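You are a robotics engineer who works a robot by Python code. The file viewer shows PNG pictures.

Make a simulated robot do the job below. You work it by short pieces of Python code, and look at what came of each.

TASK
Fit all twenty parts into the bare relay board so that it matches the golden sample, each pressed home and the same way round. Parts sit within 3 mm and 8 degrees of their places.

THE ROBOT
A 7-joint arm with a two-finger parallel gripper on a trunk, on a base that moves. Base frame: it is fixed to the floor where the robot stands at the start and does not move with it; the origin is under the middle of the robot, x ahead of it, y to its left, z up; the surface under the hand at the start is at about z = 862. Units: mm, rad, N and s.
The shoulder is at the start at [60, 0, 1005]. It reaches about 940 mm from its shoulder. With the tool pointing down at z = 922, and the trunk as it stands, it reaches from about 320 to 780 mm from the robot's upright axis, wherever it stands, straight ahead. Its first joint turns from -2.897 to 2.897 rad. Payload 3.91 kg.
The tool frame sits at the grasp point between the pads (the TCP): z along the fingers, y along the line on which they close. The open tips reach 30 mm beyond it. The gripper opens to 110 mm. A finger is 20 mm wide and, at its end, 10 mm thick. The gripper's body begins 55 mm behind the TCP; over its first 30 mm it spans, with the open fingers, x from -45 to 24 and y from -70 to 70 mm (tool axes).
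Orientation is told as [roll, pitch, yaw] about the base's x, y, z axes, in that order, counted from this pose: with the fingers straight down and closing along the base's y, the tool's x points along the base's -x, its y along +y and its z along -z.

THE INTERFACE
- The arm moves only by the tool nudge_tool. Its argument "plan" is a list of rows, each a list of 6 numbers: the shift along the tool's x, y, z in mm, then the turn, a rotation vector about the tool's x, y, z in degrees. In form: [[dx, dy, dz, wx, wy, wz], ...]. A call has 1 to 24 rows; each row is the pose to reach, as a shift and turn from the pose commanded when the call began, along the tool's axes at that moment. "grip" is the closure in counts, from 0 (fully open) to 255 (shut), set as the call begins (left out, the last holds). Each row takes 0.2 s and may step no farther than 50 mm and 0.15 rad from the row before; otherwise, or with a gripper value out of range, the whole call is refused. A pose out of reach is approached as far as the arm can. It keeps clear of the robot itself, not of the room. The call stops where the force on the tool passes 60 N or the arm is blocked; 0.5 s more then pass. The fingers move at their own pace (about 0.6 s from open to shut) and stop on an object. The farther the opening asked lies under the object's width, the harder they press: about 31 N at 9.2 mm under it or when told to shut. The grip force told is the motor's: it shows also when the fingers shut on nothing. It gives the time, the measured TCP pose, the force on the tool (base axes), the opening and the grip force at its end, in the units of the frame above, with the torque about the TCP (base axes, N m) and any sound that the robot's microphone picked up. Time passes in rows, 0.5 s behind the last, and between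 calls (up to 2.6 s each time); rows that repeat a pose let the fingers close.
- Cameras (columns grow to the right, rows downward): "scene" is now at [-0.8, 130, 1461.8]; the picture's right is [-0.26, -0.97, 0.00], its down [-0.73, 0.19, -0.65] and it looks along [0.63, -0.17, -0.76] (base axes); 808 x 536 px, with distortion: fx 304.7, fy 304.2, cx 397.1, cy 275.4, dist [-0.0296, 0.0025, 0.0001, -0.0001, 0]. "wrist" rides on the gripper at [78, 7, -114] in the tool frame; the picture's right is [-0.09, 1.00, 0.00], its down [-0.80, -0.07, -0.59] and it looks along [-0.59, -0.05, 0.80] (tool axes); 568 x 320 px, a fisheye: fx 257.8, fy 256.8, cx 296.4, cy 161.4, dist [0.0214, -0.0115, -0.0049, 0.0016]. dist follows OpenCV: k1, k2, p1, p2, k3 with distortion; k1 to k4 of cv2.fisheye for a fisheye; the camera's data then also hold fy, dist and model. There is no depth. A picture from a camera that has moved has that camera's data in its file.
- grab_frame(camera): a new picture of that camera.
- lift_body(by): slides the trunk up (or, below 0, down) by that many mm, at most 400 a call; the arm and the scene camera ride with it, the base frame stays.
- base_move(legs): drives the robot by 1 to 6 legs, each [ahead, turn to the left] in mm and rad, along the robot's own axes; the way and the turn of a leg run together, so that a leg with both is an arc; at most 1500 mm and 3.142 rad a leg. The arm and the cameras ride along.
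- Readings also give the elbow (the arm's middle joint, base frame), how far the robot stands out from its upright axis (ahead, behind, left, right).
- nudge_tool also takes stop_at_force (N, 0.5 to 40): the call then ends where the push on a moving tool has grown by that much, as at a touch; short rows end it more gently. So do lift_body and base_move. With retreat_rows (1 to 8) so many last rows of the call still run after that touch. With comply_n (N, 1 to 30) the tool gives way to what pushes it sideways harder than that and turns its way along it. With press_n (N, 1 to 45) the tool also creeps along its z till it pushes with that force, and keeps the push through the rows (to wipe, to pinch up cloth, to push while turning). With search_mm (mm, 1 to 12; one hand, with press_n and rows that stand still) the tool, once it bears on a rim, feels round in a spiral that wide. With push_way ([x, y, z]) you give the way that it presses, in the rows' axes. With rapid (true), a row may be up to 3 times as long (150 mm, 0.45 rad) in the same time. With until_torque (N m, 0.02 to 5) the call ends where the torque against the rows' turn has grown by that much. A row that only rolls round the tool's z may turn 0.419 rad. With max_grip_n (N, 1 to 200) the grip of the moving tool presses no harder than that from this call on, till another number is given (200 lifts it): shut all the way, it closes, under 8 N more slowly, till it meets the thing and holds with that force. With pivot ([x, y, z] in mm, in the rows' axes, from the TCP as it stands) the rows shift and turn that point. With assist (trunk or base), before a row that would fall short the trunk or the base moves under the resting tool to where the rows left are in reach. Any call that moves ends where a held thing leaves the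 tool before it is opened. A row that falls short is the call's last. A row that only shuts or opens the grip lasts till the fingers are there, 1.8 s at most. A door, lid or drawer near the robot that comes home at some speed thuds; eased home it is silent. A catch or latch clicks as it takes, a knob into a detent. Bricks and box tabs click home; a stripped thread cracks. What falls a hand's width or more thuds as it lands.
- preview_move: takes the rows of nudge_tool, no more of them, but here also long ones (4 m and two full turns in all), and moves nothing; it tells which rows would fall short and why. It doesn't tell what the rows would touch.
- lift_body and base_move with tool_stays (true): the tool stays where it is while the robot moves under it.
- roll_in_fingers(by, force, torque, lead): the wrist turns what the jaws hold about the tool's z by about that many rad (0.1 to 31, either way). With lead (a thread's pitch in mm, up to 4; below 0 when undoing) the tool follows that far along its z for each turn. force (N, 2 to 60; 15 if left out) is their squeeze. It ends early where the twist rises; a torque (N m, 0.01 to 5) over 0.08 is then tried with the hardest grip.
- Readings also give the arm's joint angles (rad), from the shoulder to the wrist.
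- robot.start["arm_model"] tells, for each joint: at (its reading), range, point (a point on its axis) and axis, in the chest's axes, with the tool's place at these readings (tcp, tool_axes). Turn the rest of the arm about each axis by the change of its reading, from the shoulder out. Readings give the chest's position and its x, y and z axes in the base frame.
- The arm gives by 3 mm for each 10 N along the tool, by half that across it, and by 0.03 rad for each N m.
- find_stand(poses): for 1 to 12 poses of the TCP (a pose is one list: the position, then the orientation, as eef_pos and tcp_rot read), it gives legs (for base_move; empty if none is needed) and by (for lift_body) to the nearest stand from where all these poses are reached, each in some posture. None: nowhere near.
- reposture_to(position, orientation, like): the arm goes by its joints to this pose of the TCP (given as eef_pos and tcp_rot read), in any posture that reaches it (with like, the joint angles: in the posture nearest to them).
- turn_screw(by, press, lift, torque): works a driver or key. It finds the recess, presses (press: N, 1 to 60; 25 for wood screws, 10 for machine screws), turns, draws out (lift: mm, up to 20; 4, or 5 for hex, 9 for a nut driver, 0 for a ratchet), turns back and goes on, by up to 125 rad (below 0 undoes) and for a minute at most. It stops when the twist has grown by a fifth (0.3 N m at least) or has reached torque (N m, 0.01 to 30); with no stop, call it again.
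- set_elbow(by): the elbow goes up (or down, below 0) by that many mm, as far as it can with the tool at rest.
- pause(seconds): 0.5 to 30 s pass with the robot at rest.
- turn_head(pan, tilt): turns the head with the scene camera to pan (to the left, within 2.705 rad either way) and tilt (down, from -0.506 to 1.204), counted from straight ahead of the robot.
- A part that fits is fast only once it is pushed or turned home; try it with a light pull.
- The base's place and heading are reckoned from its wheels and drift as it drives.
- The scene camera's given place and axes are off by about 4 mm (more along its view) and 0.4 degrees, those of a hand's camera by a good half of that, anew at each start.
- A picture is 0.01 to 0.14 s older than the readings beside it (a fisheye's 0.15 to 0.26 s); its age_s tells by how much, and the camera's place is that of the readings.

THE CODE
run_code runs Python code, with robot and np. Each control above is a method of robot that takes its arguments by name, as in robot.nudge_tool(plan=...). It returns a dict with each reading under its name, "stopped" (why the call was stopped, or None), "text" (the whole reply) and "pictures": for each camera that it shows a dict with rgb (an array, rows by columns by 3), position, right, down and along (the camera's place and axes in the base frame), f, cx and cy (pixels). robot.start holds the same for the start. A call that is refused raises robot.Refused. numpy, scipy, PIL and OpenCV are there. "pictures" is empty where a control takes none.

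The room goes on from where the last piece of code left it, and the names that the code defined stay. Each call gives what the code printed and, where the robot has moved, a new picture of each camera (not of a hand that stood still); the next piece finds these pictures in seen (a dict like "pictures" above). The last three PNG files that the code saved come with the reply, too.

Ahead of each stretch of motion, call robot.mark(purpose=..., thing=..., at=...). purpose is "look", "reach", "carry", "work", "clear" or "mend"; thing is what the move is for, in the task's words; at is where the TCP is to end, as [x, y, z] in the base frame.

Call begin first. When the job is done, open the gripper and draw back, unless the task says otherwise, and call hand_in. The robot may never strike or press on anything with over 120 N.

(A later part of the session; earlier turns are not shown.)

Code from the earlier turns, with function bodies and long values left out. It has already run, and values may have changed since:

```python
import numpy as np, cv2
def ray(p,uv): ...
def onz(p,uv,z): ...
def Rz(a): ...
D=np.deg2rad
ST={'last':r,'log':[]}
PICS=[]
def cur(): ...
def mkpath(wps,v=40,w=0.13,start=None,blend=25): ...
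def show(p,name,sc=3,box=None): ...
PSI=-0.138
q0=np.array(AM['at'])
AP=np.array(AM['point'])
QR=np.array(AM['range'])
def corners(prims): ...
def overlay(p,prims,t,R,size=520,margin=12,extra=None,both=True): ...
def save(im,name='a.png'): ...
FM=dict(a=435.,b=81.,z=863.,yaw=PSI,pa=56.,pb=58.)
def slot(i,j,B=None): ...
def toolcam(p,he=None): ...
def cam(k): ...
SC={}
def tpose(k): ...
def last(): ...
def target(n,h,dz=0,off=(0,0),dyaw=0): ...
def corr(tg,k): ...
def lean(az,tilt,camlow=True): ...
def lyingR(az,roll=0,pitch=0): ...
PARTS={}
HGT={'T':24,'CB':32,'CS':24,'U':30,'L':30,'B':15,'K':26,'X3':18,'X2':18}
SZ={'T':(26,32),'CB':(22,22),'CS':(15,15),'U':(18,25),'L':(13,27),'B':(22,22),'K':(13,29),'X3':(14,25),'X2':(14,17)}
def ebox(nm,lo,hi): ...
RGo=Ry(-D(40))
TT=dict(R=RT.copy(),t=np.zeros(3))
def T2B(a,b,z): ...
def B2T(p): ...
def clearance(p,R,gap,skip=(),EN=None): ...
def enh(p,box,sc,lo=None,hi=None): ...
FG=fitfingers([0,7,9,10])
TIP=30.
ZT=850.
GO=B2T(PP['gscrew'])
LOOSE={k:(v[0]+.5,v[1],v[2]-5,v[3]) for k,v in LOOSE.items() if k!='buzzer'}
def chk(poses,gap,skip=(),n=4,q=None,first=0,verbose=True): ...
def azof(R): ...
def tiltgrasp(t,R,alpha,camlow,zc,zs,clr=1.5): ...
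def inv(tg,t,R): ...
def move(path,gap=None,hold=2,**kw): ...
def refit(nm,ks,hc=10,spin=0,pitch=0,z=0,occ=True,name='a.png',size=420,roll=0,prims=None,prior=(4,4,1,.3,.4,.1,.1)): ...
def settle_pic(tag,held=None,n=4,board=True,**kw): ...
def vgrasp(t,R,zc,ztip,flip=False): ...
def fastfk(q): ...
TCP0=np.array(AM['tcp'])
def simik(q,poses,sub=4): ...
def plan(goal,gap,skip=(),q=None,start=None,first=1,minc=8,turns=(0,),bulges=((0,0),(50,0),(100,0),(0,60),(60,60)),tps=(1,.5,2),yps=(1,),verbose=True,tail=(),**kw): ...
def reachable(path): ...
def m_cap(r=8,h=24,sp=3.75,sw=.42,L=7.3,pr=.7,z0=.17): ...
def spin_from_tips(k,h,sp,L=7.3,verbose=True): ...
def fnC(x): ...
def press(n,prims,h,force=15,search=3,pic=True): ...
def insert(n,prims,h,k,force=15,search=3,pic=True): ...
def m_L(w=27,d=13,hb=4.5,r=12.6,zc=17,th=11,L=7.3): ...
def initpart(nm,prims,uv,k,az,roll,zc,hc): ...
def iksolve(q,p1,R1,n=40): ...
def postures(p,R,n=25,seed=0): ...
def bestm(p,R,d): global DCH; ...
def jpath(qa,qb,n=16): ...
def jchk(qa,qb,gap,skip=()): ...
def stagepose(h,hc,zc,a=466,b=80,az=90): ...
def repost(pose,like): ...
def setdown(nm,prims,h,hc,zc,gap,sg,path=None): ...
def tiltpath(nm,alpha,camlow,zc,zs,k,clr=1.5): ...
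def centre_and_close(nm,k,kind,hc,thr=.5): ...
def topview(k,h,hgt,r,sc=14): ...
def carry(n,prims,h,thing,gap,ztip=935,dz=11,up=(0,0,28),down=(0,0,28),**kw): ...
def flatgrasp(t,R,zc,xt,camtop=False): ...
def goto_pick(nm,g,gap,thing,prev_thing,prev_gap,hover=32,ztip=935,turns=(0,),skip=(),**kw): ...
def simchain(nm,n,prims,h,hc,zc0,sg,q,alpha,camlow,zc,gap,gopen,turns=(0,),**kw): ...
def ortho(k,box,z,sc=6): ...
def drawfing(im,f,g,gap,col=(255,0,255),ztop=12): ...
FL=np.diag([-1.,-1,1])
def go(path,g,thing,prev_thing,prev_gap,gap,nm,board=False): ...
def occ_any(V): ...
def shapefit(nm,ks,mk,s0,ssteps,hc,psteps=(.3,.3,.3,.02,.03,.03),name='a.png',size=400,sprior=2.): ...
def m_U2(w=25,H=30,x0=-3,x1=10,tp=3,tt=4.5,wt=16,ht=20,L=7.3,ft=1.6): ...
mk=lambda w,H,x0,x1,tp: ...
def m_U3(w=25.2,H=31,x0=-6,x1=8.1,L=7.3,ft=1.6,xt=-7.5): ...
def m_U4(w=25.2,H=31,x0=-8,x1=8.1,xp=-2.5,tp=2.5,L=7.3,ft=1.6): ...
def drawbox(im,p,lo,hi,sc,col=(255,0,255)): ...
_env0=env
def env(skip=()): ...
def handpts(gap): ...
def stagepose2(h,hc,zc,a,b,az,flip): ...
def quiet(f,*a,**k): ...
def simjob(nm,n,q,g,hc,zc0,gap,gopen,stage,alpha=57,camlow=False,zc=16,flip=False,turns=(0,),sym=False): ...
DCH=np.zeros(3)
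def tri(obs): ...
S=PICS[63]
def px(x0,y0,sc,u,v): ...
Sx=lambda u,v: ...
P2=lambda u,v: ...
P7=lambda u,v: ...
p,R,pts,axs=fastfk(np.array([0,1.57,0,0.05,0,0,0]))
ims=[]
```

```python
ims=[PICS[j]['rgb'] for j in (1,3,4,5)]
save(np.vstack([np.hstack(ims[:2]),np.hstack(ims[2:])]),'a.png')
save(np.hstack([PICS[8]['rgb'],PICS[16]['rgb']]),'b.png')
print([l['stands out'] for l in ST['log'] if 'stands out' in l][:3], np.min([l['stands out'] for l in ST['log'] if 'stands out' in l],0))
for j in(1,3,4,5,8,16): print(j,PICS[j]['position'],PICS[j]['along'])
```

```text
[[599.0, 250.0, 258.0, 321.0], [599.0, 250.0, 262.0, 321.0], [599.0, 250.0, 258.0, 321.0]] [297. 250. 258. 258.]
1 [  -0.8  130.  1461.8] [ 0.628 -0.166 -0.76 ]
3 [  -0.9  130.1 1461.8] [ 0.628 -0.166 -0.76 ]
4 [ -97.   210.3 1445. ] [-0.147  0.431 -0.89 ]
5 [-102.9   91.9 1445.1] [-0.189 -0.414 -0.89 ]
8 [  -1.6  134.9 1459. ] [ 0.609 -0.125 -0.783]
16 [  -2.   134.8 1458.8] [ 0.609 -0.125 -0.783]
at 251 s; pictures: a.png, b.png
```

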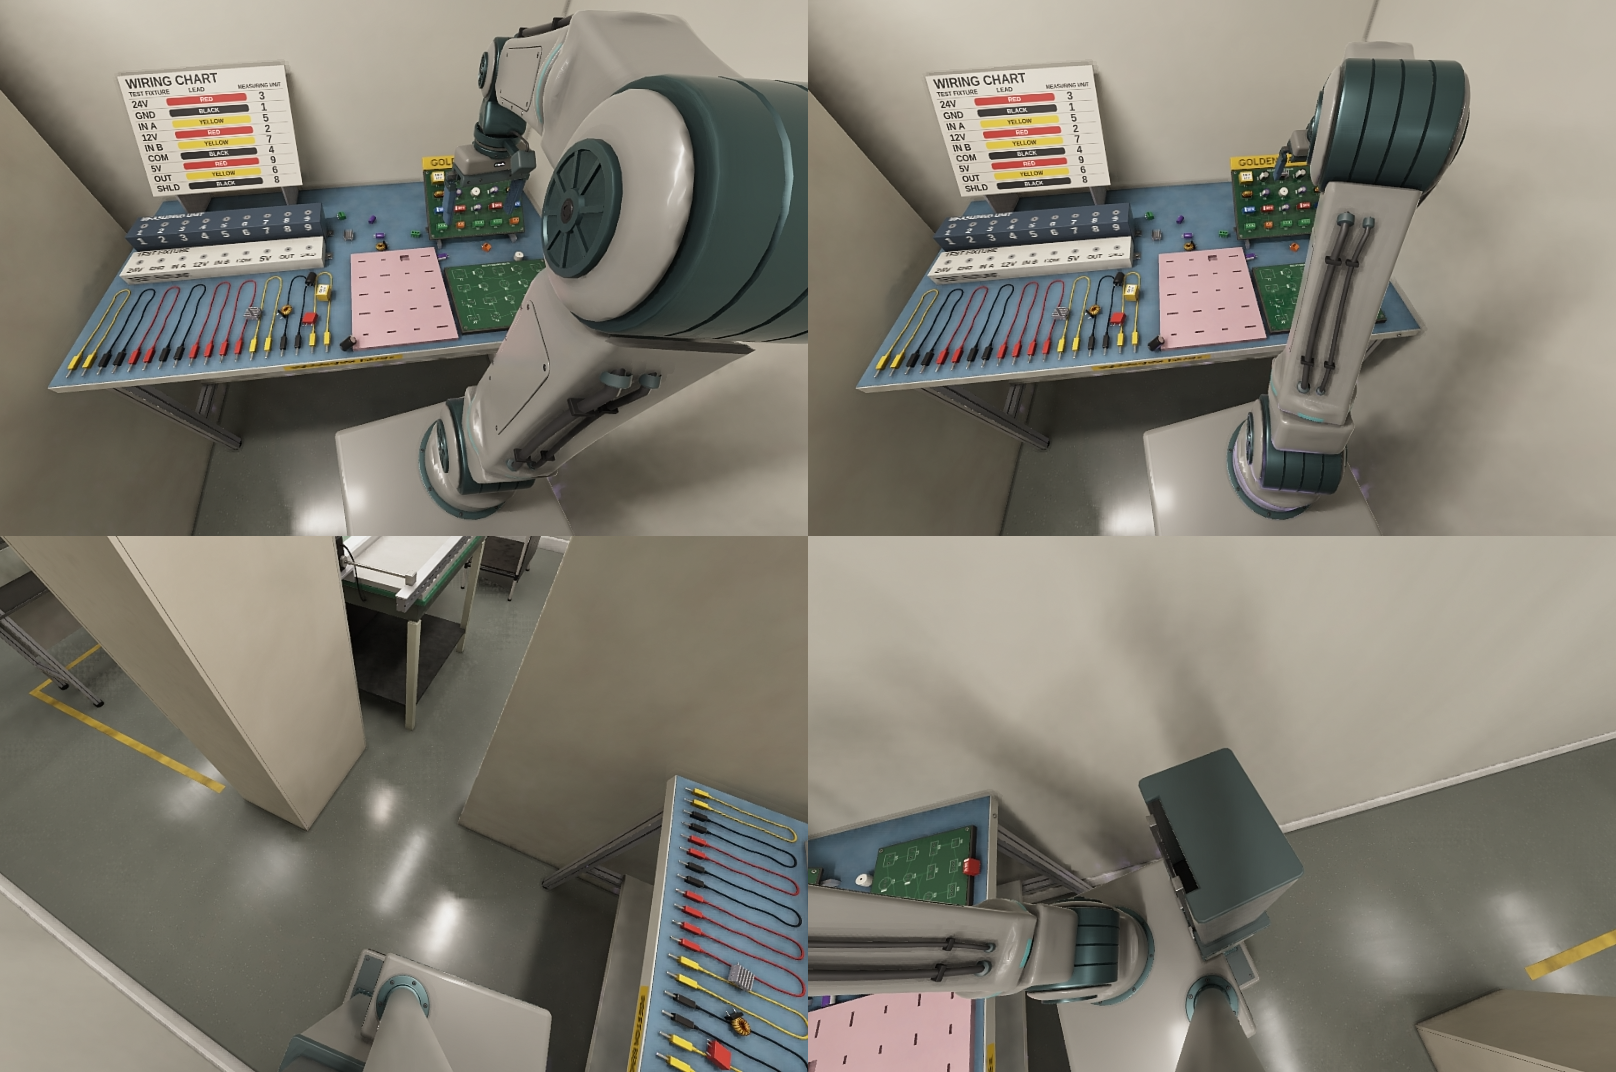

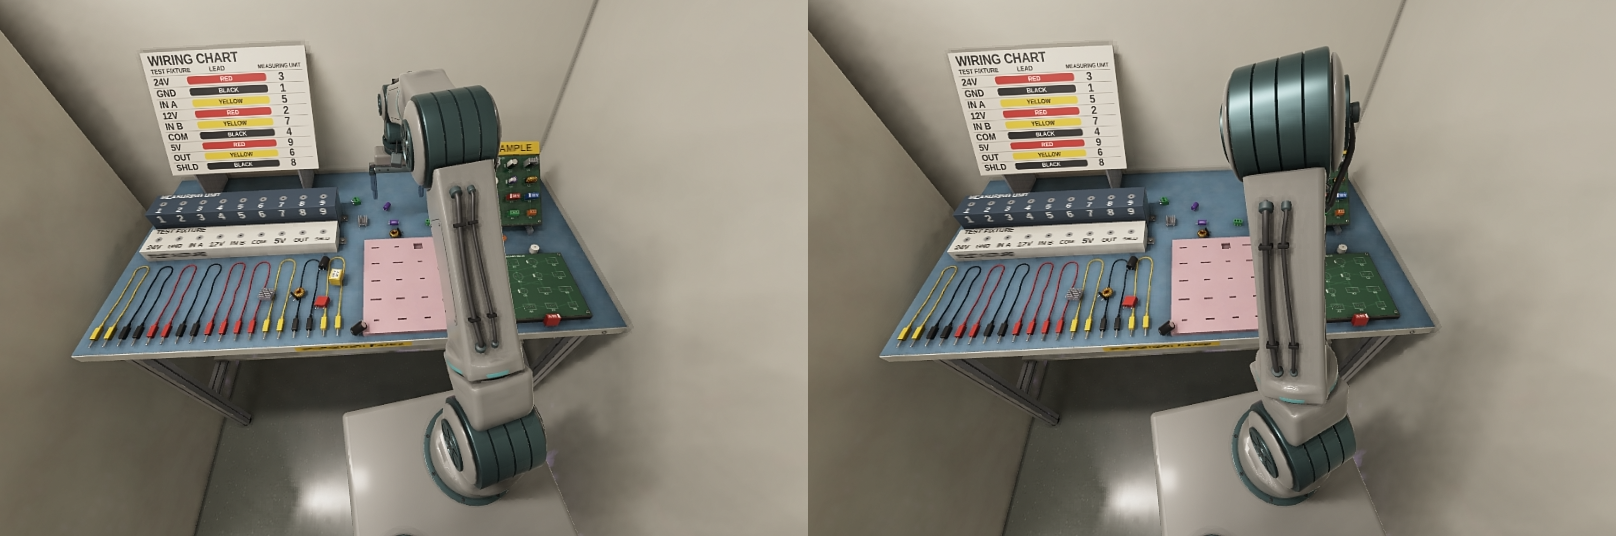

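```python
save(enh(PICS[4],(500,260,720,536),4),'a.png'); save(enh(PICS[63],(110,340,620,440),3),'b.png'); save(enh(PICS[5],(150,260,400,420),5),'c.png')
print(B2T(onz(PICS[4],np.array([545,351.]),0)),B2T(onz(PICS[63],np.array([248,424.]),0)))
```

```text
[353.903 809.711   0.   ] [334.362 775.19    0.   ]
at 251 s; pictures: a.png, b.png, c.png
```

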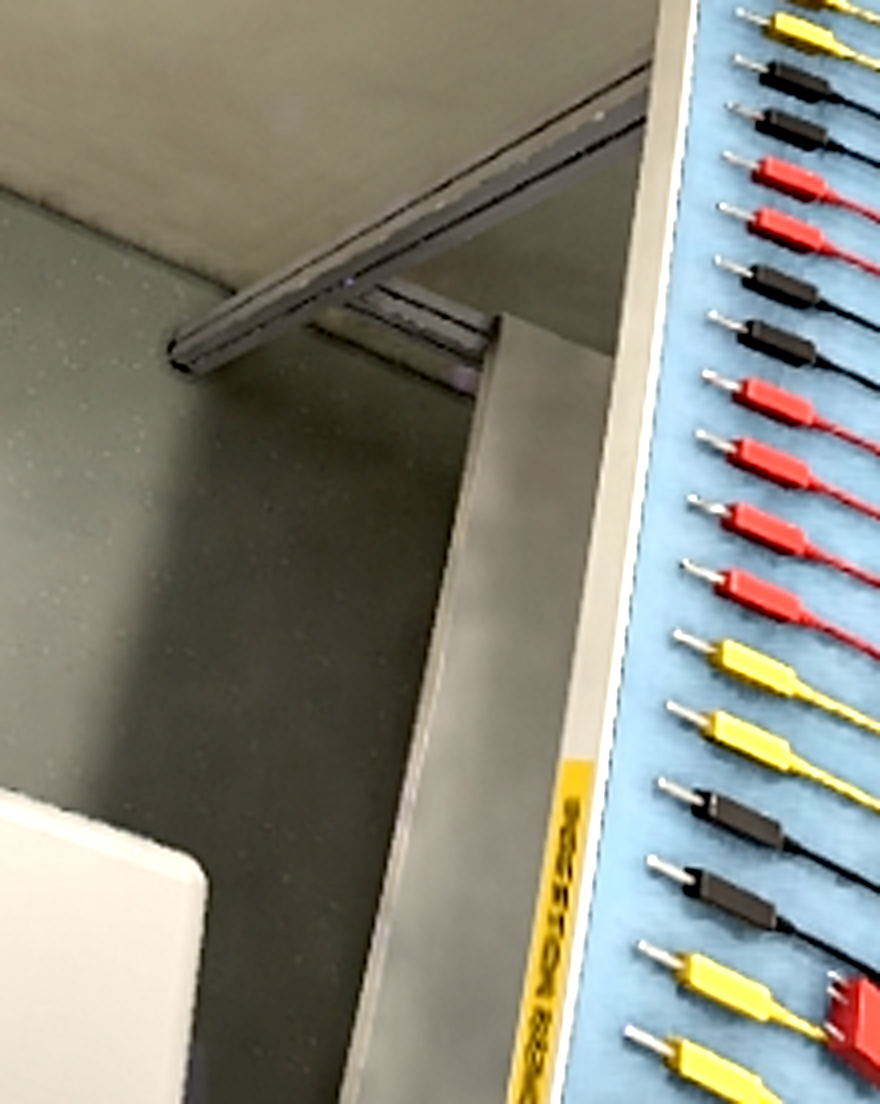

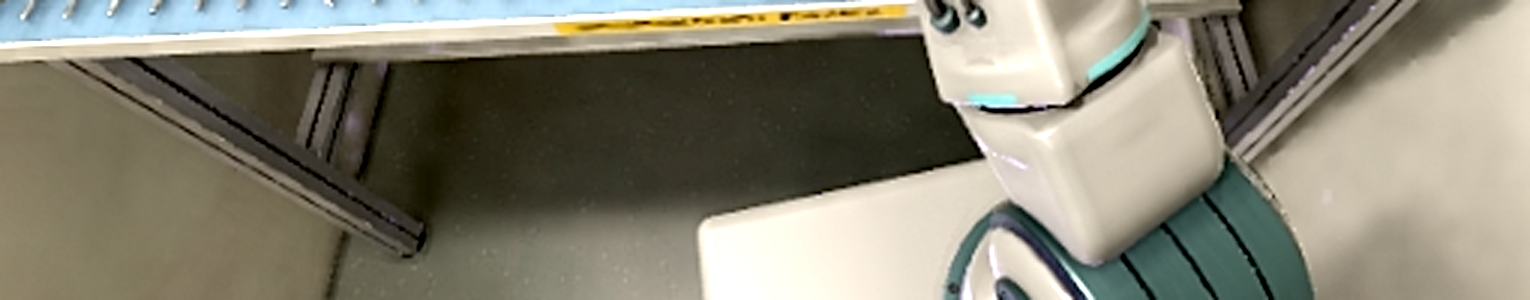

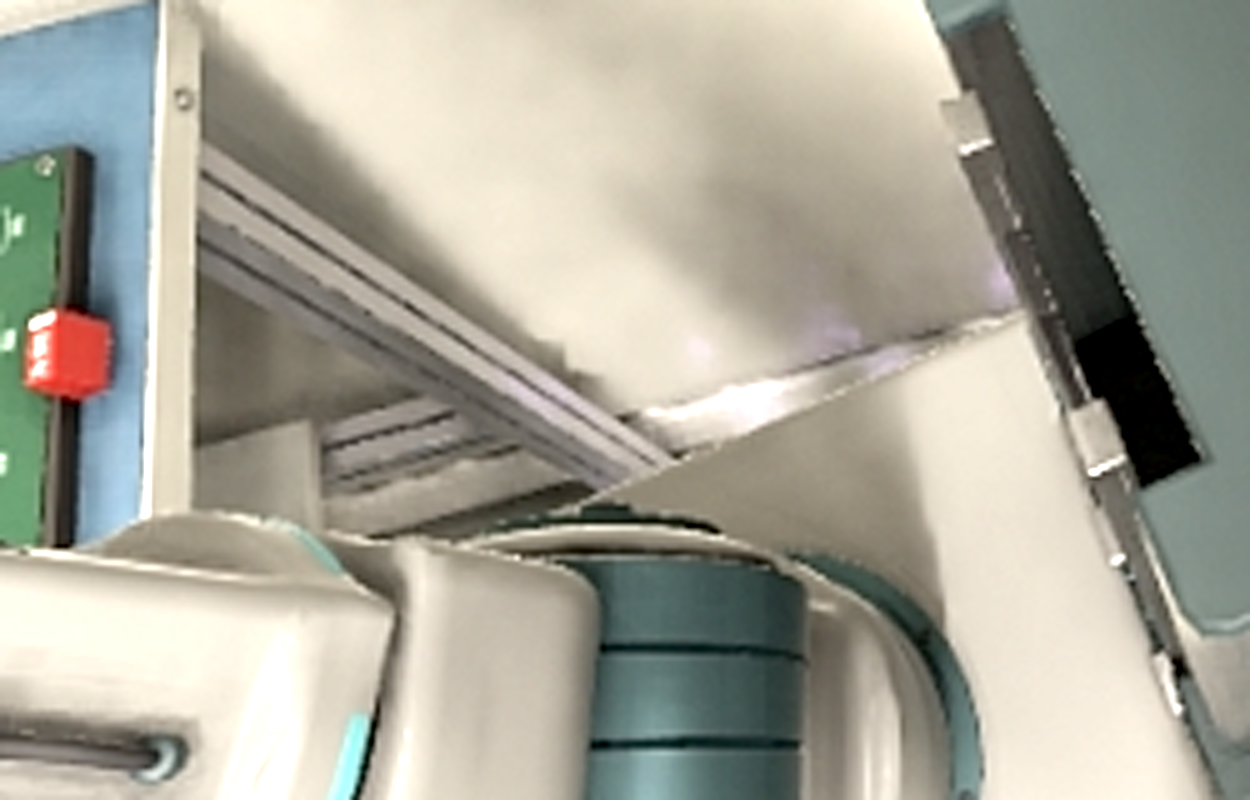

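```python
def bestq(p,R,q_init=None):
    best=None
    az=np.arctan2(p[1]-DCH[1],p[0]-60-DCH[0])
    for q in ([az,.3,0,2,0,.6,0],[az,.8,0,1.3,0,1.2,0],[az,.3,.5,2,.5,.6,-1],[az,.3,-.5,2,-.5,.6,1],[az,.6,-.3,1.5,.3,1.2,2],[az,.6,.3,1.5,-.3,1.2,-2]):
        o=iksolve(q,p,R)
        if o is None: continue
        qq=o[0]; qq[6]=(qq[6]+np.pi)%(2*np.pi)-np.pi; m=np.minimum(qq-QR[:,0],QR[:,1]-qq).min()
        if best is None or m>best[0]: best=(m,qq)
    return best
hF=(np.array([3.,0,42]),np.array([[-.839,0,-.545],[0,1,0],[.545,0,-.839]]))
hB=(hF[0],hF[1]@FL)
picks={nm:vgrasp(PARTS[nm]['t'],PARTS[nm]['R'],12,ZT+3) for nm in('purple2','green1','toroid1','purple3')}
for dx,dz in((0,-150),(-60,-100),(-60,-160),(-100,0),(-100,-60),(-100,-120),(-140,0),(-140,-80)):
    DCH=np.array([dx,0,dz],float); s=''
    for n in('L1','C3','C5','K1','K4','X1','X2','X3','X4'):
        b=bestq(*target(n,hF,0)); s+=' %s %s'%(n,'--' if b is None else '%.2f/%.1f'%(b[0],b[1][1]))
    for nm,g in picks.items():
        b=bestq(*g); s+=' %s %s'%(nm,'--' if b is None else '%.2f'%b[0])
    print(dx,dz,s)
DCH=np.zeros(3)
```

```text
0 -150  L1 0.16/-0.3 C3 0.21/-0.2 C5 0.20/-0.3 K1 0.07/-0.4 K4 0.41/-0.9 X1 -0.01/-0.5 X2 0.05/-0.5 X3 0.13/-1.0 X4 0.24/-1.2 purple2 0.69 green1 0.72 toroid1 0.78 purple3 0.44
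-60 -100  L1 0.20/-0.0 C3 0.25/0.0 C5 0.22/-0.0 K1 0.09/-0.1 K4 0.42/0.3 X1 -0.01/-0.3 X2 0.04/-0.2 X3 0.12/-0.2 X4 0.22/-0.8 purple2 0.65 green1 0.69 toroid1 0.77 purple3 --
-60 -160  L1 0.31/-0.1 C3 0.35/-0.1 C5 0.32/-0.1 K1 0.20/-0.2 K4 0.52/0.2 X1 0.11/-0.4 X2 0.16/-0.3 X3 0.23/-0.3 X4 0.33/-0.8 purple2 0.49 green1 0.53 toroid1 0.62 purple3 --
-100 0  L1 0.21/0.3 C3 0.25/0.3 C5 0.20/0.4 K1 0.07/0.4 K4 0.40/0.4 X1 -0.05/0.1 X2 0.01/0.1 X3 0.09/0.2 X4 0.18/0.3 purple2 0.71 green1 0.76 toroid1 0.87 purple3 --
-100 -60  L1 0.26/0.1 C3 0.30/0.2 C5 0.25/0.1 K1 0.13/0.0 K4 0.45/0.3 X1 0.01/-0.1 X2 0.07/-0.0 X3 0.14/0.0 X4 0.24/0.1 purple2 0.57 green1 0.63 toroid1 0.75 purple3 --
-100 -120  L1 0.34/0.0 C3 0.38/0.1 C5 0.33/0.0 K1 0.22/-0.1 K4 0.52/0.3 X1 0.11/-0.2 X2 0.16/-0.2 X3 0.23/-0.1 X4 0.32/-0.7 purple2 0.37 green1 0.47 toroid1 0.61 purple3 --
-140 0  L1 0.32/0.3 C3 0.36/0.4 C5 0.29/0.4 K1 0.19/0.3 K4 0.48/0.6 X1 0.06/0.4 X2 0.10/0.2 X3 0.17/0.4 X4 0.27/0.6 purple2 -- green1 -- toroid1 0.72 purple3 --
-140 -80  L1 0.39/0.2 C3 0.43/0.2 C5 0.37/0.2 K1 0.26/0.1 K4 0.55/0.4 X1 0.14/-0.0 X2 0.18/0.0 X3 0.25/0.1 X4 0.34/0.2 purple2 -- green1 -- toroid1 0.53 purple3 --
at 251 s; pictures: none, as the robot has not moved
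```

```python
LOOSE.clear(); FREE={'purple2','purple3','toroid1','green1','green2'}
def partbox(nm):
    P_=PARTS[nm]; C=corners(P_['prims']); lo,hi=C.min(0),C.max(0)
    return (nm,B2T(P_['t']+P_['R']@((lo+hi)/2)),(hi-lo)/2,TT['R'].T@P_['R'])
s30,c30=np.sin(D(29.7)),np.cos(D(29.7)); RCH=np.array([[c30,0,s30],[0,1,0],[-s30,0,c30]])
EXTRA=[]
def env(skip=()):
    L=[e for e in _env0(skip) if e[0] not in('fixture','unit','chart')]
    L+=[ebox('fixture',[556,267,850],[640,790,893]),ebox('unit',[640,268,850],[733,790,939]),ebox('tabs',[585,250,850],[700,270,857]),
        ('chart',np.array([763,305,975])+RCH@[4,205,147],np.array([5,205,149.]),RCH),ebox('support',[774,374,850],[932,386,990]),ebox('support',[850,374,850],[932,386,1130])]
    L+=[partbox(n) for n in FREE]+EXTRA
    return [e for e in L if e[0] not in skip]
nm='purple2'; P_=PARTS[nm]; P_['R']=P_['R']@Rz(D(-5)); PARTS['purple3']['R']=PARTS['purple3']['R']@Rz(D(-5))
t,R=P_['t'],P_['R']; print(np.rad2deg(np.arcsin(R[2,1])),np.rad2deg(np.arcsin(PARTS['purple3']['R'][2,1])))
g=vgrasp(t,R,12,ZT+3); p,Rc=cur(); print(clearance(*g,24,(nm,))[:3])
pre=(g[0]+[0,0,30],g[1])
pa=plan(pre,32,(nm,),up=-Rc[:,2]*8+[0,0,34],down=(0,0,10),ztip=935,turns=(0,),tail=[g])
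print(clearance(p,Rc,32,('U1',))[:3])
```

```text
0.5527559450600565 0.11572273943539302
[(3.0, 'finger', 'table'), (3.7, 'finger', 'toroid1'), (29.5, 'finger', 'purple3')]
plan: turn 0 bulge (60, 60) tp 0.5 yp 1 score 2.9
clear 15 rows [(12.8, 'body', 'gL1', 4), (19.8, 'finger', 'gX1', 4), (20.5, 'finger', 'toroid1', 14), (24.9, 'body', 'gT1', 5)] arm [(60.6, 'arm', 'gU1', 1)] 
   q end [-0.345  0.786 -0.513  1.377  0.405  1.083  1.545] min margin 0.38 (j6) elbow [ 341.   81. 1251.] max dq 0.16
[(6.0, 'finger', 'board'), (9.0, 'finger', 'C2'), (9.2, 'finger', 'C1')]
at 251 s; pictures: none, as the robot has not moved
```

```python
pa=plan(pre,32,(nm,),up=-Rc[:,2]*8+[0,0,34],down=(0,0,10),ztip=935,turns=(0,),tail=[g],minc=20,bulges=((0,0),(0,60),(-30,60),(0,30)))
k=go(pa,g,'purple capacitor','heatsink',32,32,nm)
refit(nm,[k],hc=12,name='a.png')
show(PICS[k],'b.png',sc=2)
```

```text
plan: turn 0 bulge (0, 30) tp 1 yp 1 score 3.0
clear 15 rows [(20.5, 'finger', 'toroid1', 14), (23.6, 'finger', 'U1', 1), (24.4, 'finger', 'C1', 1), (24.7, 'body', 'gL1', 5)] arm [(61.3, 'arm', 'gU1', 1)] 
   q end [-0.346  0.787 -0.516  1.377  0.407  1.084  1.543] min margin 0.37 (j6) elbow [ 341.   81. 1251.] max dq 0.17
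released: gap 32.1 F [0.6, -0.6, 0.3] []
t 255.1 pos [661.2, 23.1, 913.2] rot [-0.001, 0.0, -1.776] F [-0.02, 0.07, -0.13] T [0.02, 0.01, 0.01] gap 32.1 gf 0.1 stop None
   q [-0.34, 0.78, -0.499, 1.381, 0.394, 1.079, 1.552] elbow [338.8, 81.0, 1249.8]
   >> joints allow a turn about the tool's z of: [1.745, -5.411]
pic 85 wrist purple2 pre
pnp 85 13 [-0.316 -1.108 -0.409] [ 1.071 -5.51  -0.424] rms 0.13 | slots 13 
purple2 moved [-0.382  0.24   0.   ] az -0.7 spin 0.0 pitch 0.0 roll 0.0 sd [0.3 0.  0.  0. ] cost 42 | c [651.5 111.4 858. ] az -94.6 y axis up 0.6 front up
at 255 s; pictures: scene, wrist, a.png, b.png
```

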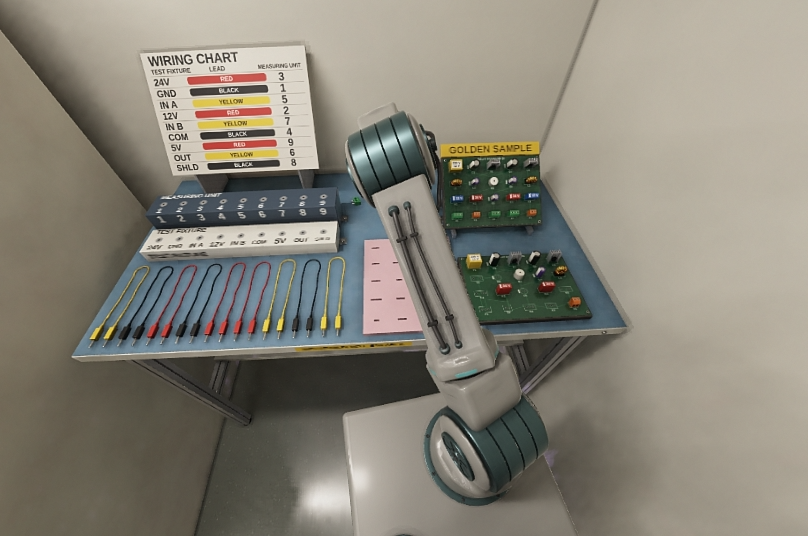

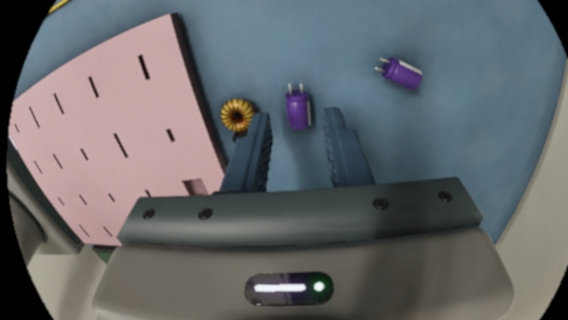

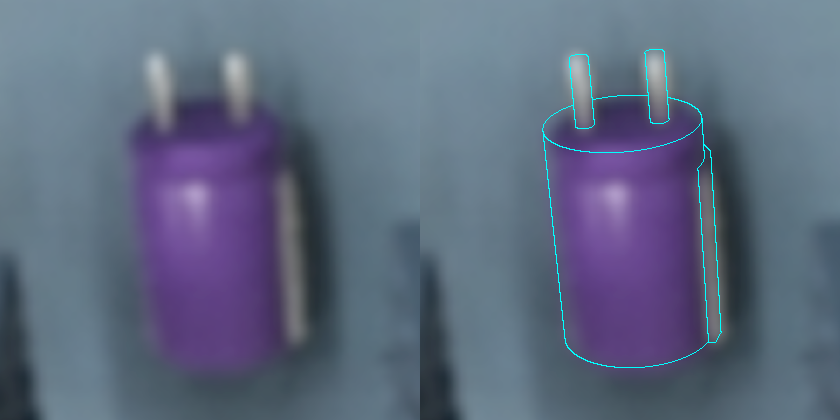

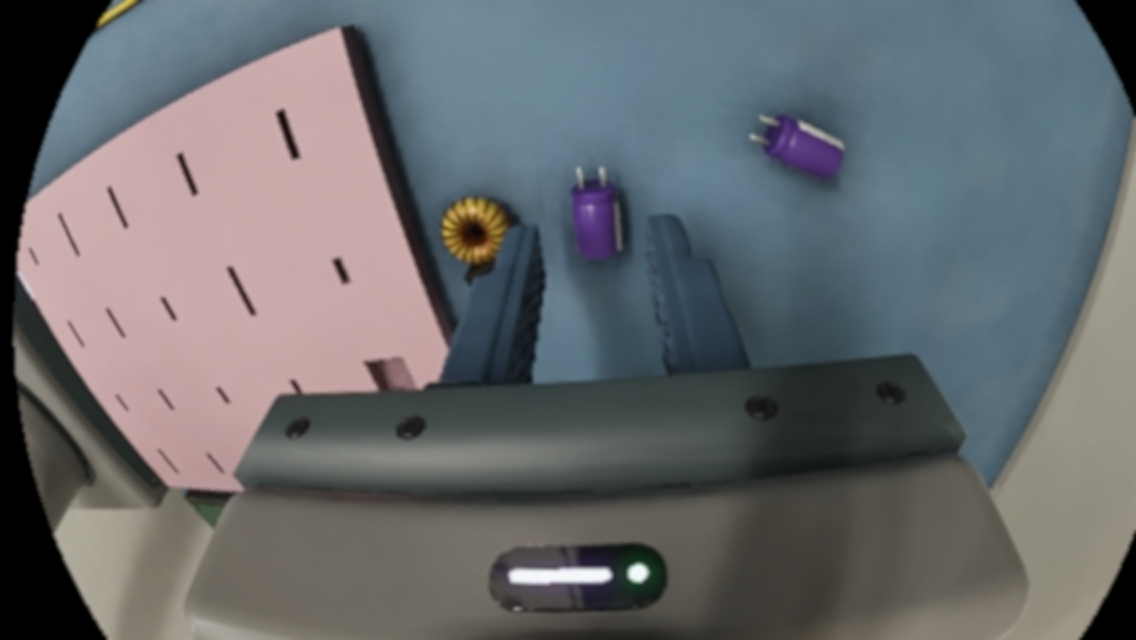

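```python
def vpick(nm,k,zc,ztip,gap,kind,hc,flip=False,thr=.5):
    P_=PARTS[nm]; g=vgrasp(P_['t'],P_['R'],zc,ztip,flip)
    r=move(mkpath([corr(g,k)],v=14),gap=gap if abs(gap-ST['last']['finger_gap'])>=3 else None,hold=2,stop_at_force=4)
    k=settle_pic(nm+' open',board=False); im=refit(nm,[k],hc=hc,name=None,size=350)
    if r['stopped']: save(im,'a.png'); print('STOPPED'); return None
    h0=centre_and_close(nm,k,kind,hc,thr); kc=last()
    save(np.hstack([im,overlay(toolcam(PICS[kc]),P_['prims'],*h0,size=350,margin=7)]),'a.png'); print(h0[0])
    return h0
h0=vpick(nm,k,12,ZT+3,24,'cyl',12)
```

```text
t 256.9 pos [660.3, 20.0, 883.5] rot [-0.001, 0.0, -1.785] F [-0.02, -0.06, 0.04] T [0.05, -0.02, -0.01] gap 24.0 gf 0.0 stop None
   q [-0.33, 0.815, -0.487, 1.407, 0.41, 1.021, 1.543] elbow [350.1, 80.7, 1240.6]
   >> joints allow a turn about the tool's z of: [1.745, -5.411]
pic 86 wrist purple2 open
pnp 86 13 [-0.222 -0.449  0.576] [ 0.305 -0.953  1.244] rms 0.13 | slots 13 
purple2 moved [-0.054 -1.038  0.   ] az 0.7 spin 0.0 pitch 0.0 roll 0.0 sd [0.3 0.  0.  0. ] cost 76 | c [651.6 110.3 858. ] az -94.0 y axis up 0.6 front up
  off centre 0.51
  closed: gap 14.4 F [0.06, -0.34, -0.03]
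pic 87 wrist purple2 closed
[12.205  0.    26.083]
at 258 s; pictures: scene, wrist, a.png
```

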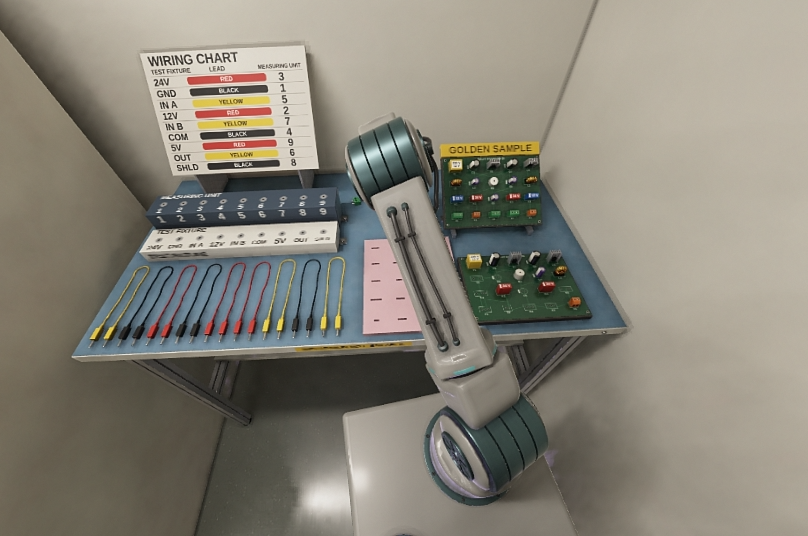

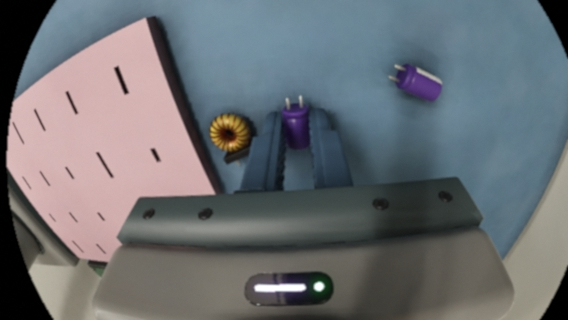

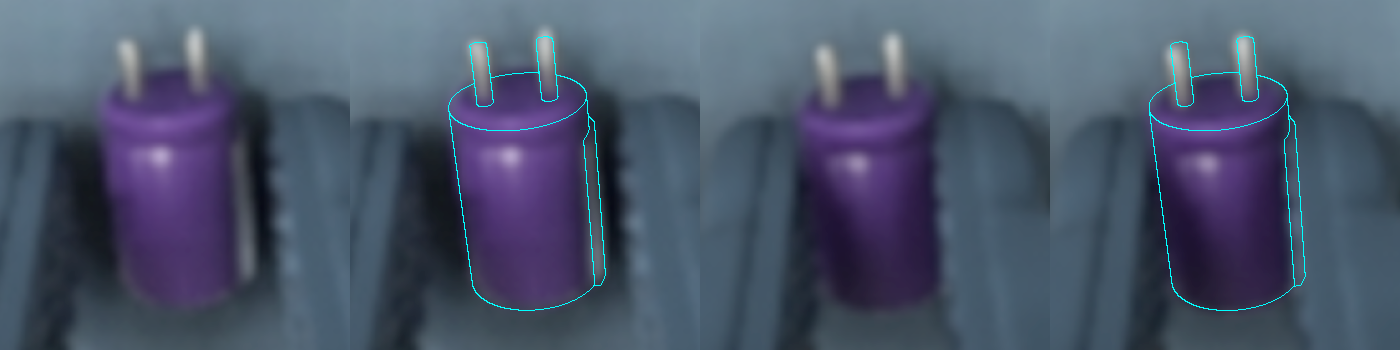

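```python
def stage(nm,h,hc,zc0,gap,gopen,a,b,az,thing,flip=False,ztip=895,up=(0,0,25),**kw):
    FREE.discard(nm); prims=PARTS[nm]['prims']; sg=stagepose2(h,hc,zc0,a,b,az,flip)
    path=plan((sg[0]+[0,0,3],sg[1]),gap,(nm,),up=up,down=(0,0,14),ztip=ztip,**kw)
    print('  open clearance',[c for c in clearance(*sg,gopen) if c[2] not in('foam','table')][:2])
    if plan.c>3 and chk.mar>.03 and reachable(path):
        robot.mark(purpose='carry',thing=thing+' (to the foam, to regrip)',at=list(sg[0]))
        k=setdown(nm,prims,h,hc,zc0,gopen,sg,path); FREE.add(nm)
        refit(nm,[k],hc=hc,name='a.png'); return k
    print('NOT MOVED')
print(B2T(slot(3,1)),B2T(slot(2,1)))
a_,b_,_=B2T(slot(3,1))
k=stage('purple2',h0,12,8,14.5,24,a_,b_,-90,'purple capacitor')
```

```text
[381.939 110.699 862.323] [437.916 110.376 862.323]
plan: turn 0 bulge (0, 0) tp 2 yp 1 score 3.7
clear 9 rows [(7.1, 'finger', 'foam', 8), (19.4, 'finger', 'table', 8), (26.7, 'finger', 'toroid1', 1), (77.1, 'finger', 'purple3', 1)] arm [(153.7, 'arm', 'gT1', 1)] 
   q end [-0.694  0.225 -0.572  2.35   0.212  0.612  1.668] min margin 0.22 (j4) elbow [ 162.   58. 1370.] max dq 0.15
  open clearance [(124.7, 'finger', 'leads'), (143.3, 'body', 'board')]
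  down to [394.6, 56.3, 893.2] planned [393.5  56.9 896.4] [0.1, -0.3, 1.6] stopped in row 4: 
pic 88 wrist purple2 laid
pnp 88 7 [-0.472 -1.077  1.984] [-0.204 -0.932  2.255] rms 0.35 | slots 7 
  centre height over foam 6.4
purple2 moved [-1.982  0.064  0.   ] az -7.1 spin 0.0 pitch 0.0 roll 0.0 sd [0.3 0.  0.  0. ] cost 68 | c [380.8 109.2 870.3] az -96.7 y axis up 0.3 front up
at 263 s; pictures: scene, wrist, a.png
```

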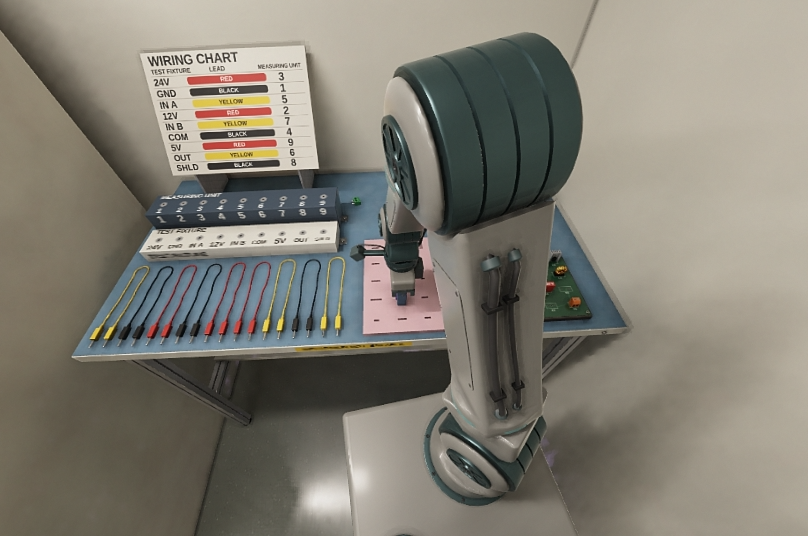

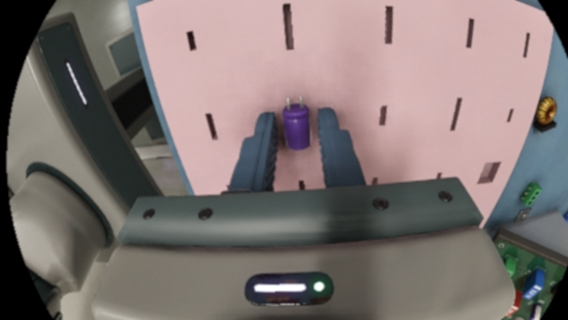

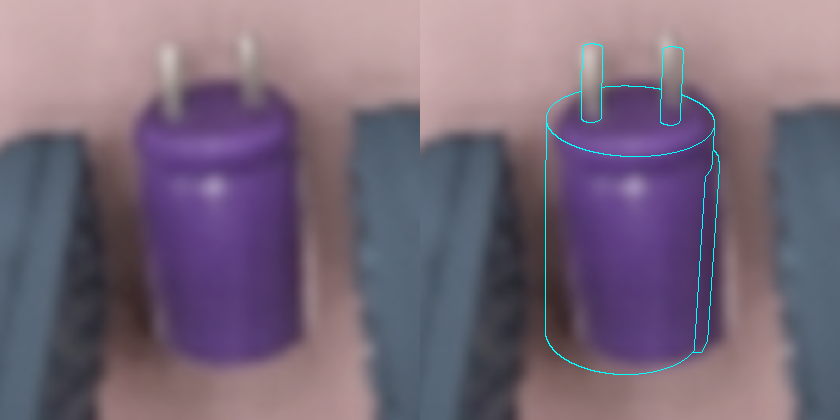

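```python
tt,Rt=tpose(88); PARTS['purple2'].update(t=tt+Rt@h0[0]+[0,0,1.2],R=Rt@h0[1]@Rz(D(-9)))
P_=PARTS['toroid1']; c=P_['t']+P_['R']@[0,0,17]; P_['R']=lyingR(D(104)+PSI); P_['t']=c-P_['R']@[0,0,17]
i3=refit('toroid1',[87,86,85,57,7],hc=17,z=.3,name=None,prior=(4,4,2,.1,.4,.2,.1))
im,f=ortho(87,(570,640,75,150),856.5,sc=10); im2,_=ortho(87,(570,640,75,150),FM['z'],sc=10)
for m in(im,im2):
    for a in(583,594): y=int(f(np.array([a,0,0.]))[1]); cv2.line(m,(0,y),(750,y),(255,255,0),1)
save(np.hstack([im,im2]),'a.png'); save(i3,'b.png')
```

```text
toroid1 moved [ 0.297  0.136 -0.076] az 2.9 spin 0.0 pitch 0.0 roll 0.0 sd [0.4 0.  0.  0. ] cost 79 | c [607.9 113.4 856.5] az 106.9 y axis up 0.0 front up
at 263 s; pictures: a.png, b.png
```

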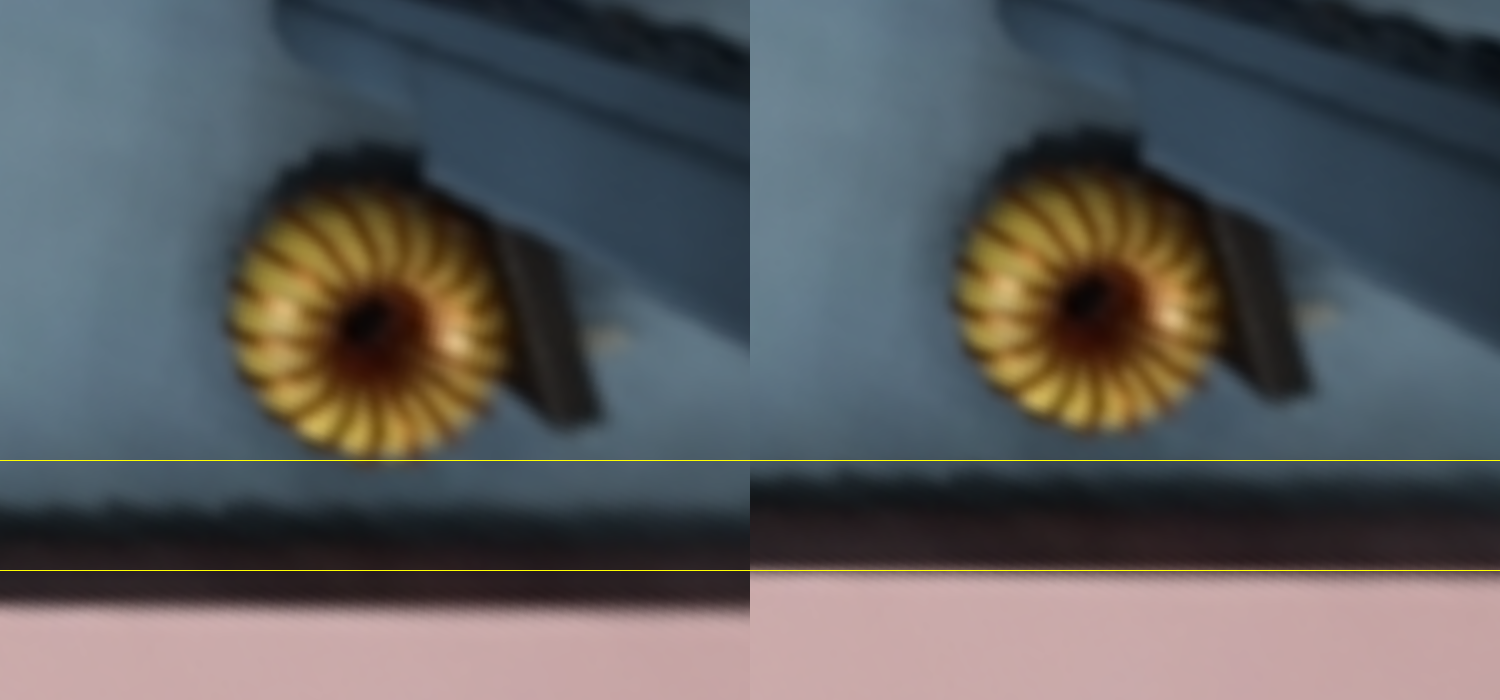

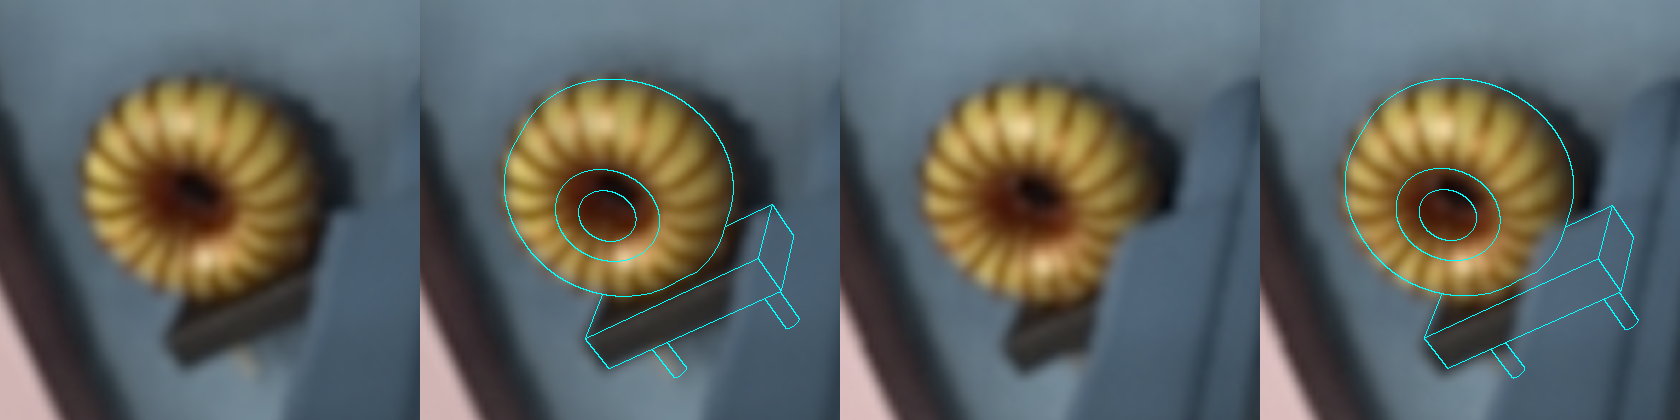

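```python
print(FG,HGT,SZ)
nm='toroid1'; P_=PARTS[nm]; t,R=P_['t'],P_['R']; prims=P_['prims']
Rg=lean(D(-90.3),0); g=(T2B(593.7+16.5,113.4+4,ZT+3+TIP),Rg); pre=(g[0]+[0,0,14],Rg)
pa=plan(pre,33,(nm,),up=(0,0,25),down=(0,0,16),ztip=895,tail=[g]); q=simik(chk.q,[g])[-1][0]
h=inv((g[0],Rg),t+TT['R']@[2.3,0,0],R)
def stagepose3(h,hc,zc,a,b,az):
    """vertical hand, turned so that the part's top points to az"""
    Rg=lean(0,0); Rg=Rz(D(az)-azof(Rg@h[1]))@Rg; return T2B(a,b,FM['z']+zc)-Rg@(h[0]+h[1]@[0,0,hc]),Rg
for (a,b,az) in((466,140,90),(480,140,107),(466,80,90),(500,100,120)):
    sg=stagepose3(h,17,6.3,a,b,az); print('STAGE',a,b,az)
    pb=plan((sg[0]+[0,0,3],sg[1]),26,(nm,),q=q,start=g,up=(0,0,25),down=(0,0,14),ztip=895,verbose=False)
    t2=sg[0]+sg[1]@h[0]; R2=sg[1]@h[1]
    tp=[tiltgrasp(t2,R2,52*s,True,16,FM['z'],1.5) for s in np.linspace(0,1,9)]; chk(tp,35,(nm,),q=chk.q)
    h2=inv(tp[-1],t2,R2@FL); print(h2[0],h2[0]+h2[1]@[0,0,17],[c for c in clearance(*target('L1',h2,0),26.3) if c[2]!='table'][:3])
    plan(target('L1',h2,11),26,(nm,),q=chk.q,start=tp[-1],up=(0,0,28),down=(0,0,28),ztip=935,tail=[target('L1',h2,0)])
```

```text
[28.83   1.518 16.571  0.7    0.035  8.883] {'T': 24, 'CB': 31.5, 'CS': 24, 'U': 30, 'L': 31.6, 'B': 15.5, 'K': 24.5, 'X3': 20, 'X2': 20} {'T': (26, 32), 'CB': (22, 22), 'CS': (16, 16), 'U': (18, 25), 'L': (12, 27), 'B': (22, 22), 'K': (13, 29), 'X3': (14, 25), 'X2': (14, 17)}
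plan: turn 0 bulge (0, 0) tp 0.5 yp 1 score 11.1
clear 24 rows [(4.7, 'finger', 'foam', 23), (10.4, 'finger', 'purple2', 1), (17.0, 'finger', 'table', 23), (67.4, 'finger', 'purple3', 23)] arm [(149.2, 'arm', 'gL1', 23)] 
   q end [ 0.009  0.655  0.097  1.573 -0.074  0.917 -1.315] min margin 0.24 (j4) elbow [ 321.    1. 1285.] max dq 0.15
STAGE 466 140 90
clear 9 rows [(1.5, 'finger', 'foam', 0), (13.8, 'finger', 'table', 0), (16.4, 'cam', 'leads', 8), (25.4, 'cam', 'table', 8)] arm [(92.7, 'arm', 'fixture', 8)] 
   q end [-1.141  0.916 -0.889  1.809 -0.133  1.139  2.117] min margin 0.49 (j4) elbow [ 218.  275. 1219.] max dq 0.75
[-3.633  0.    39.653] [ 6.833  0.    26.257] [(3.7, 'finger', 'board'), (4.1, 'finger', 'T1'), (10.7, 'finger', 'C1')]
plan: turn 0 bulge (60, 60) tp 1 yp 1 score 4.0
clear 18 rows [(10.8, 'finger', 'T1', 17), (13.4, 'finger', 'C1', 17), (14.7, 'finger', 'board', 17), (29.0, 'finger', 'foam', 17)] arm [(65.9, 'arm', 'gL1', 17)] 
   q end [-0.002  0.654 -0.428  1.751  0.08   1.432 -0.326] min margin 0.55 (j6) elbow [ 318.  -15. 1287.] max dq 0.23
STAGE 480 140 107
clear 9 rows [(1.5, 'finger', 'foam', 0), (13.8, 'finger', 'table', 0), (16.4, 'cam', 'leads', 8), (25.4, 'cam', 'table', 8)] arm [(97.4, 'arm', 'leads', 8)] 
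   q end [-1.266  0.912 -0.976  1.937 -0.198  0.882  1.979] min margin 0.53 (j4) elbow [ 184.  290. 1222.] max dq 0.75
[-3.633 -0.    39.653] [ 6.833 -0.    26.257] [(3.7, 'finger', 'board'), (4.1, 'finger', 'T1'), (10.7, 'finger', 'C1')]
plan: turn 0 bulge (60, 60) tp 1 yp 1 score 3.7
clear 16 rows [(10.8, 'finger', 'T1', 15), (13.4, 'finger', 'C1', 15), (14.7, 'finger', 'board', 15), (29.0, 'finger', 'foam', 15)] arm [(65.9, 'arm', 'gL1', 15)] 
   q end [-0.019  0.658 -0.451  1.751  0.091  1.433 -0.338] min margin 0.55 (j6) elbow [ 320.  -12. 1286.] max dq 0.24
STAGE 466 80 90
clear 9 rows [(1.5, 'finger', 'foam', 0), (13.8, 'finger', 'table', 0), (17.1, 'cam', 'leads', 8), (25.4, 'cam', 'table', 8)] arm [(93.0, 'arm', 'fixture', 8)] 
   q end [-1.11   0.891 -0.944  1.934 -0.166  1.002  2.071] min margin 0.44 (j4) elbow [ 225.  264. 1228.] max dq 0.76
[-3.633  0.    39.653] [ 6.833  0.    26.257] [(3.7, 'finger', 'board'), (4.1, 'finger', 'T1'), (10.7, 'finger', 'C1')]
plan: turn 0 bulge (60, 60) tp 1 yp 1 score 4.0
clear 18 rows [(10.8, 'finger', 'T1', 17), (13.4, 'finger', 'C1', 17), (14.7, 'finger', 'board', 17), (29.0, 'finger', 'foam', 17)] arm [(65.9, 'arm', 'gL1', 17)] 
   q end [-0.004  0.654 -0.431  1.751  0.082  1.432 -0.327] min margin 0.54 (j4) elbow [ 319.  -15. 1287.] max dq 0.23
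STAGE 500 100 120
clear 9 rows [(1.5, 'finger', 'foam', 0), (13.8, 'finger', 'table', 0), (16.4, 'cam', 'leads', 8), (25.4, 'cam', 'table', 8)] arm [(97.5, 'arm', 'leads', 8)] 
   q end [-1.321  0.942 -1.113  2.102 -0.182  0.55   1.77 ] min margin 0.46 (j4) elbow [ 171.  299. 1216.] max dq 0.74
[-3.633  0.    39.653] [ 6.833  0.    26.257] [(3.7, 'finger', 'board'), (4.1, 'finger', 'T1'), (10.7, 'finger', 'C1')]
plan: turn 0 bulge (60, 60) tp 1 yp 1 score 3.7
clear 16 rows [(10.8, 'finger', 'T1', 15), (13.4, 'finger', 'C1', 15), (14.7, 'finger', 'board', 15), (29.0, 'finger', 'foam', 15)] arm [(65.9, 'arm', 'gL1', 15)] 
   q end [-0.032  0.662 -0.47   1.751  0.1    1.434 -0.348] min margin 0.46 (j4) elbow [ 321.   -9. 1285.] max dq 0.22
at 263 s; pictures: none, as the robot has not moved
```

```python
Rg=lean(D(-90.3),0,False); g=(T2B(593.7+16.5,113.4+4,ZT+3+TIP),Rg); pre=(g[0]+[0,0,15],Rg)
pa=plan(pre,33,(nm,),up=(0,0,25),down=(0,0,16),ztip=895,tail=[g]); q=simik(chk.q,[g])[-1][0]
h=inv((g[0],Rg),t+TT['R']@[2.3,0,0],R); c1,m1=plan.c,chk.mar
sg=stagepose3(h,17,6.3,470,130,100); pb=plan((sg[0]+[0,0,3],sg[1]),26,(nm,),q=q,start=g,up=(0,0,25),down=(0,0,14),ztip=895)
t2=sg[0]+sg[1]@h[0]; R2=sg[1]@h[1]; tp=[tiltgrasp(t2,R2,53*s,True,16,FM['z'],1.5) for s in np.linspace(0,1,9)]; chk(tp,35,(nm,),q=chk.q)
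if c1>3 and m1>.03 and reachable(pa):
    robot.mark(purpose='reach',thing='toroid choke',at=list(g[0]))
    move(pa,gap=33); k=settle_pic('toroid1 pre',board=False)
    refit(nm,[k],hc=17,name='a.png'); tt,Rt=tpose(k); print(B2T(tt),B2T(pre[0]),ST['last']['finger_gap'])
    show(PICS[k],'b.png',sc=6,box=(215,70,385,170))
```

```text
plan: turn 0 bulge (0, 0) tp 0.5 yp 1 score 6.3
clear 8 rows [(5.7, 'finger', 'foam', 7), (16.6, 'finger', 'purple2', 1), (18.0, 'finger', 'table', 7), (67.7, 'finger', 'purple3', 7)] arm [(149.7, 'arm', 'gL1', 7)] 
   q end [-0.385  0.702 -0.484  1.572  0.376  0.961  1.495] min margin 0.24 (j4) elbow [ 318.   85. 1275.] max dq 0.14
plan: turn 0 bulge (0, 0) tp 1 yp 1 score 5.6
clear 6 rows [(5.8, 'finger', 'foam', 5), (18.2, 'finger', 'table', 5), (49.2, 'finger', 'purple2', 5), (78.0, 'body', 'purple2', 5)] arm [(177.1, 'arm', 'gL1', 1)] 
   q end [-0.618  0.428 -0.551  2.063  0.33   0.735  1.694] min margin 0.50 (j4) elbow [ 224.   92. 1339.] max dq 0.13
clear 9 rows [(1.5, 'finger', 'foam', 0), (13.6, 'cam', 'leads', 8), (13.8, 'finger', 'table', 0), (22.6, 'cam', 'table', 8)] arm [(94.3, 'arm', 'leads', 8)] 
   q end [-1.169  0.858 -0.859  1.912 -0.284  0.993  2.132] min margin 0.49 (j4) elbow [ 205.  268. 1236.] max dq 0.13
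t 264.7 pos [620.5, 31.6, 898.8] rot [0.0, -0.002, -1.713] F [-0.46, -0.05, -0.11] T [-0.02, -0.02, 0.03] gap 33.5 gf 0.0 stop None
   q [-0.379, 0.696, -0.478, 1.576, 0.367, 0.96, 1.499] elbow [317.7, 83.7, 1275.0]
   >> joints allow a turn about the tool's z of: [1.92, -5.411]
pic 89 wrist toroid1 pre
pnp 89 10 [-0.538 -0.599  1.821] [0.096 0.117 0.386] rms 0.18 | slots 10 
toroid1 moved [-0.161 -0.842  0.   ] az -0.7 spin 0.0 pitch 0.0 roll 0.0 sd [0.4 0.  0.  0. ] cost 68 | c [607.9 112.6 856.5] az 106.2 y axis up 0.0 front up
[609.804 115.99  900.621] [610.2 117.4 898. ] 33.5
at 265 s; pictures: scene, wrist, a.png, b.png
```

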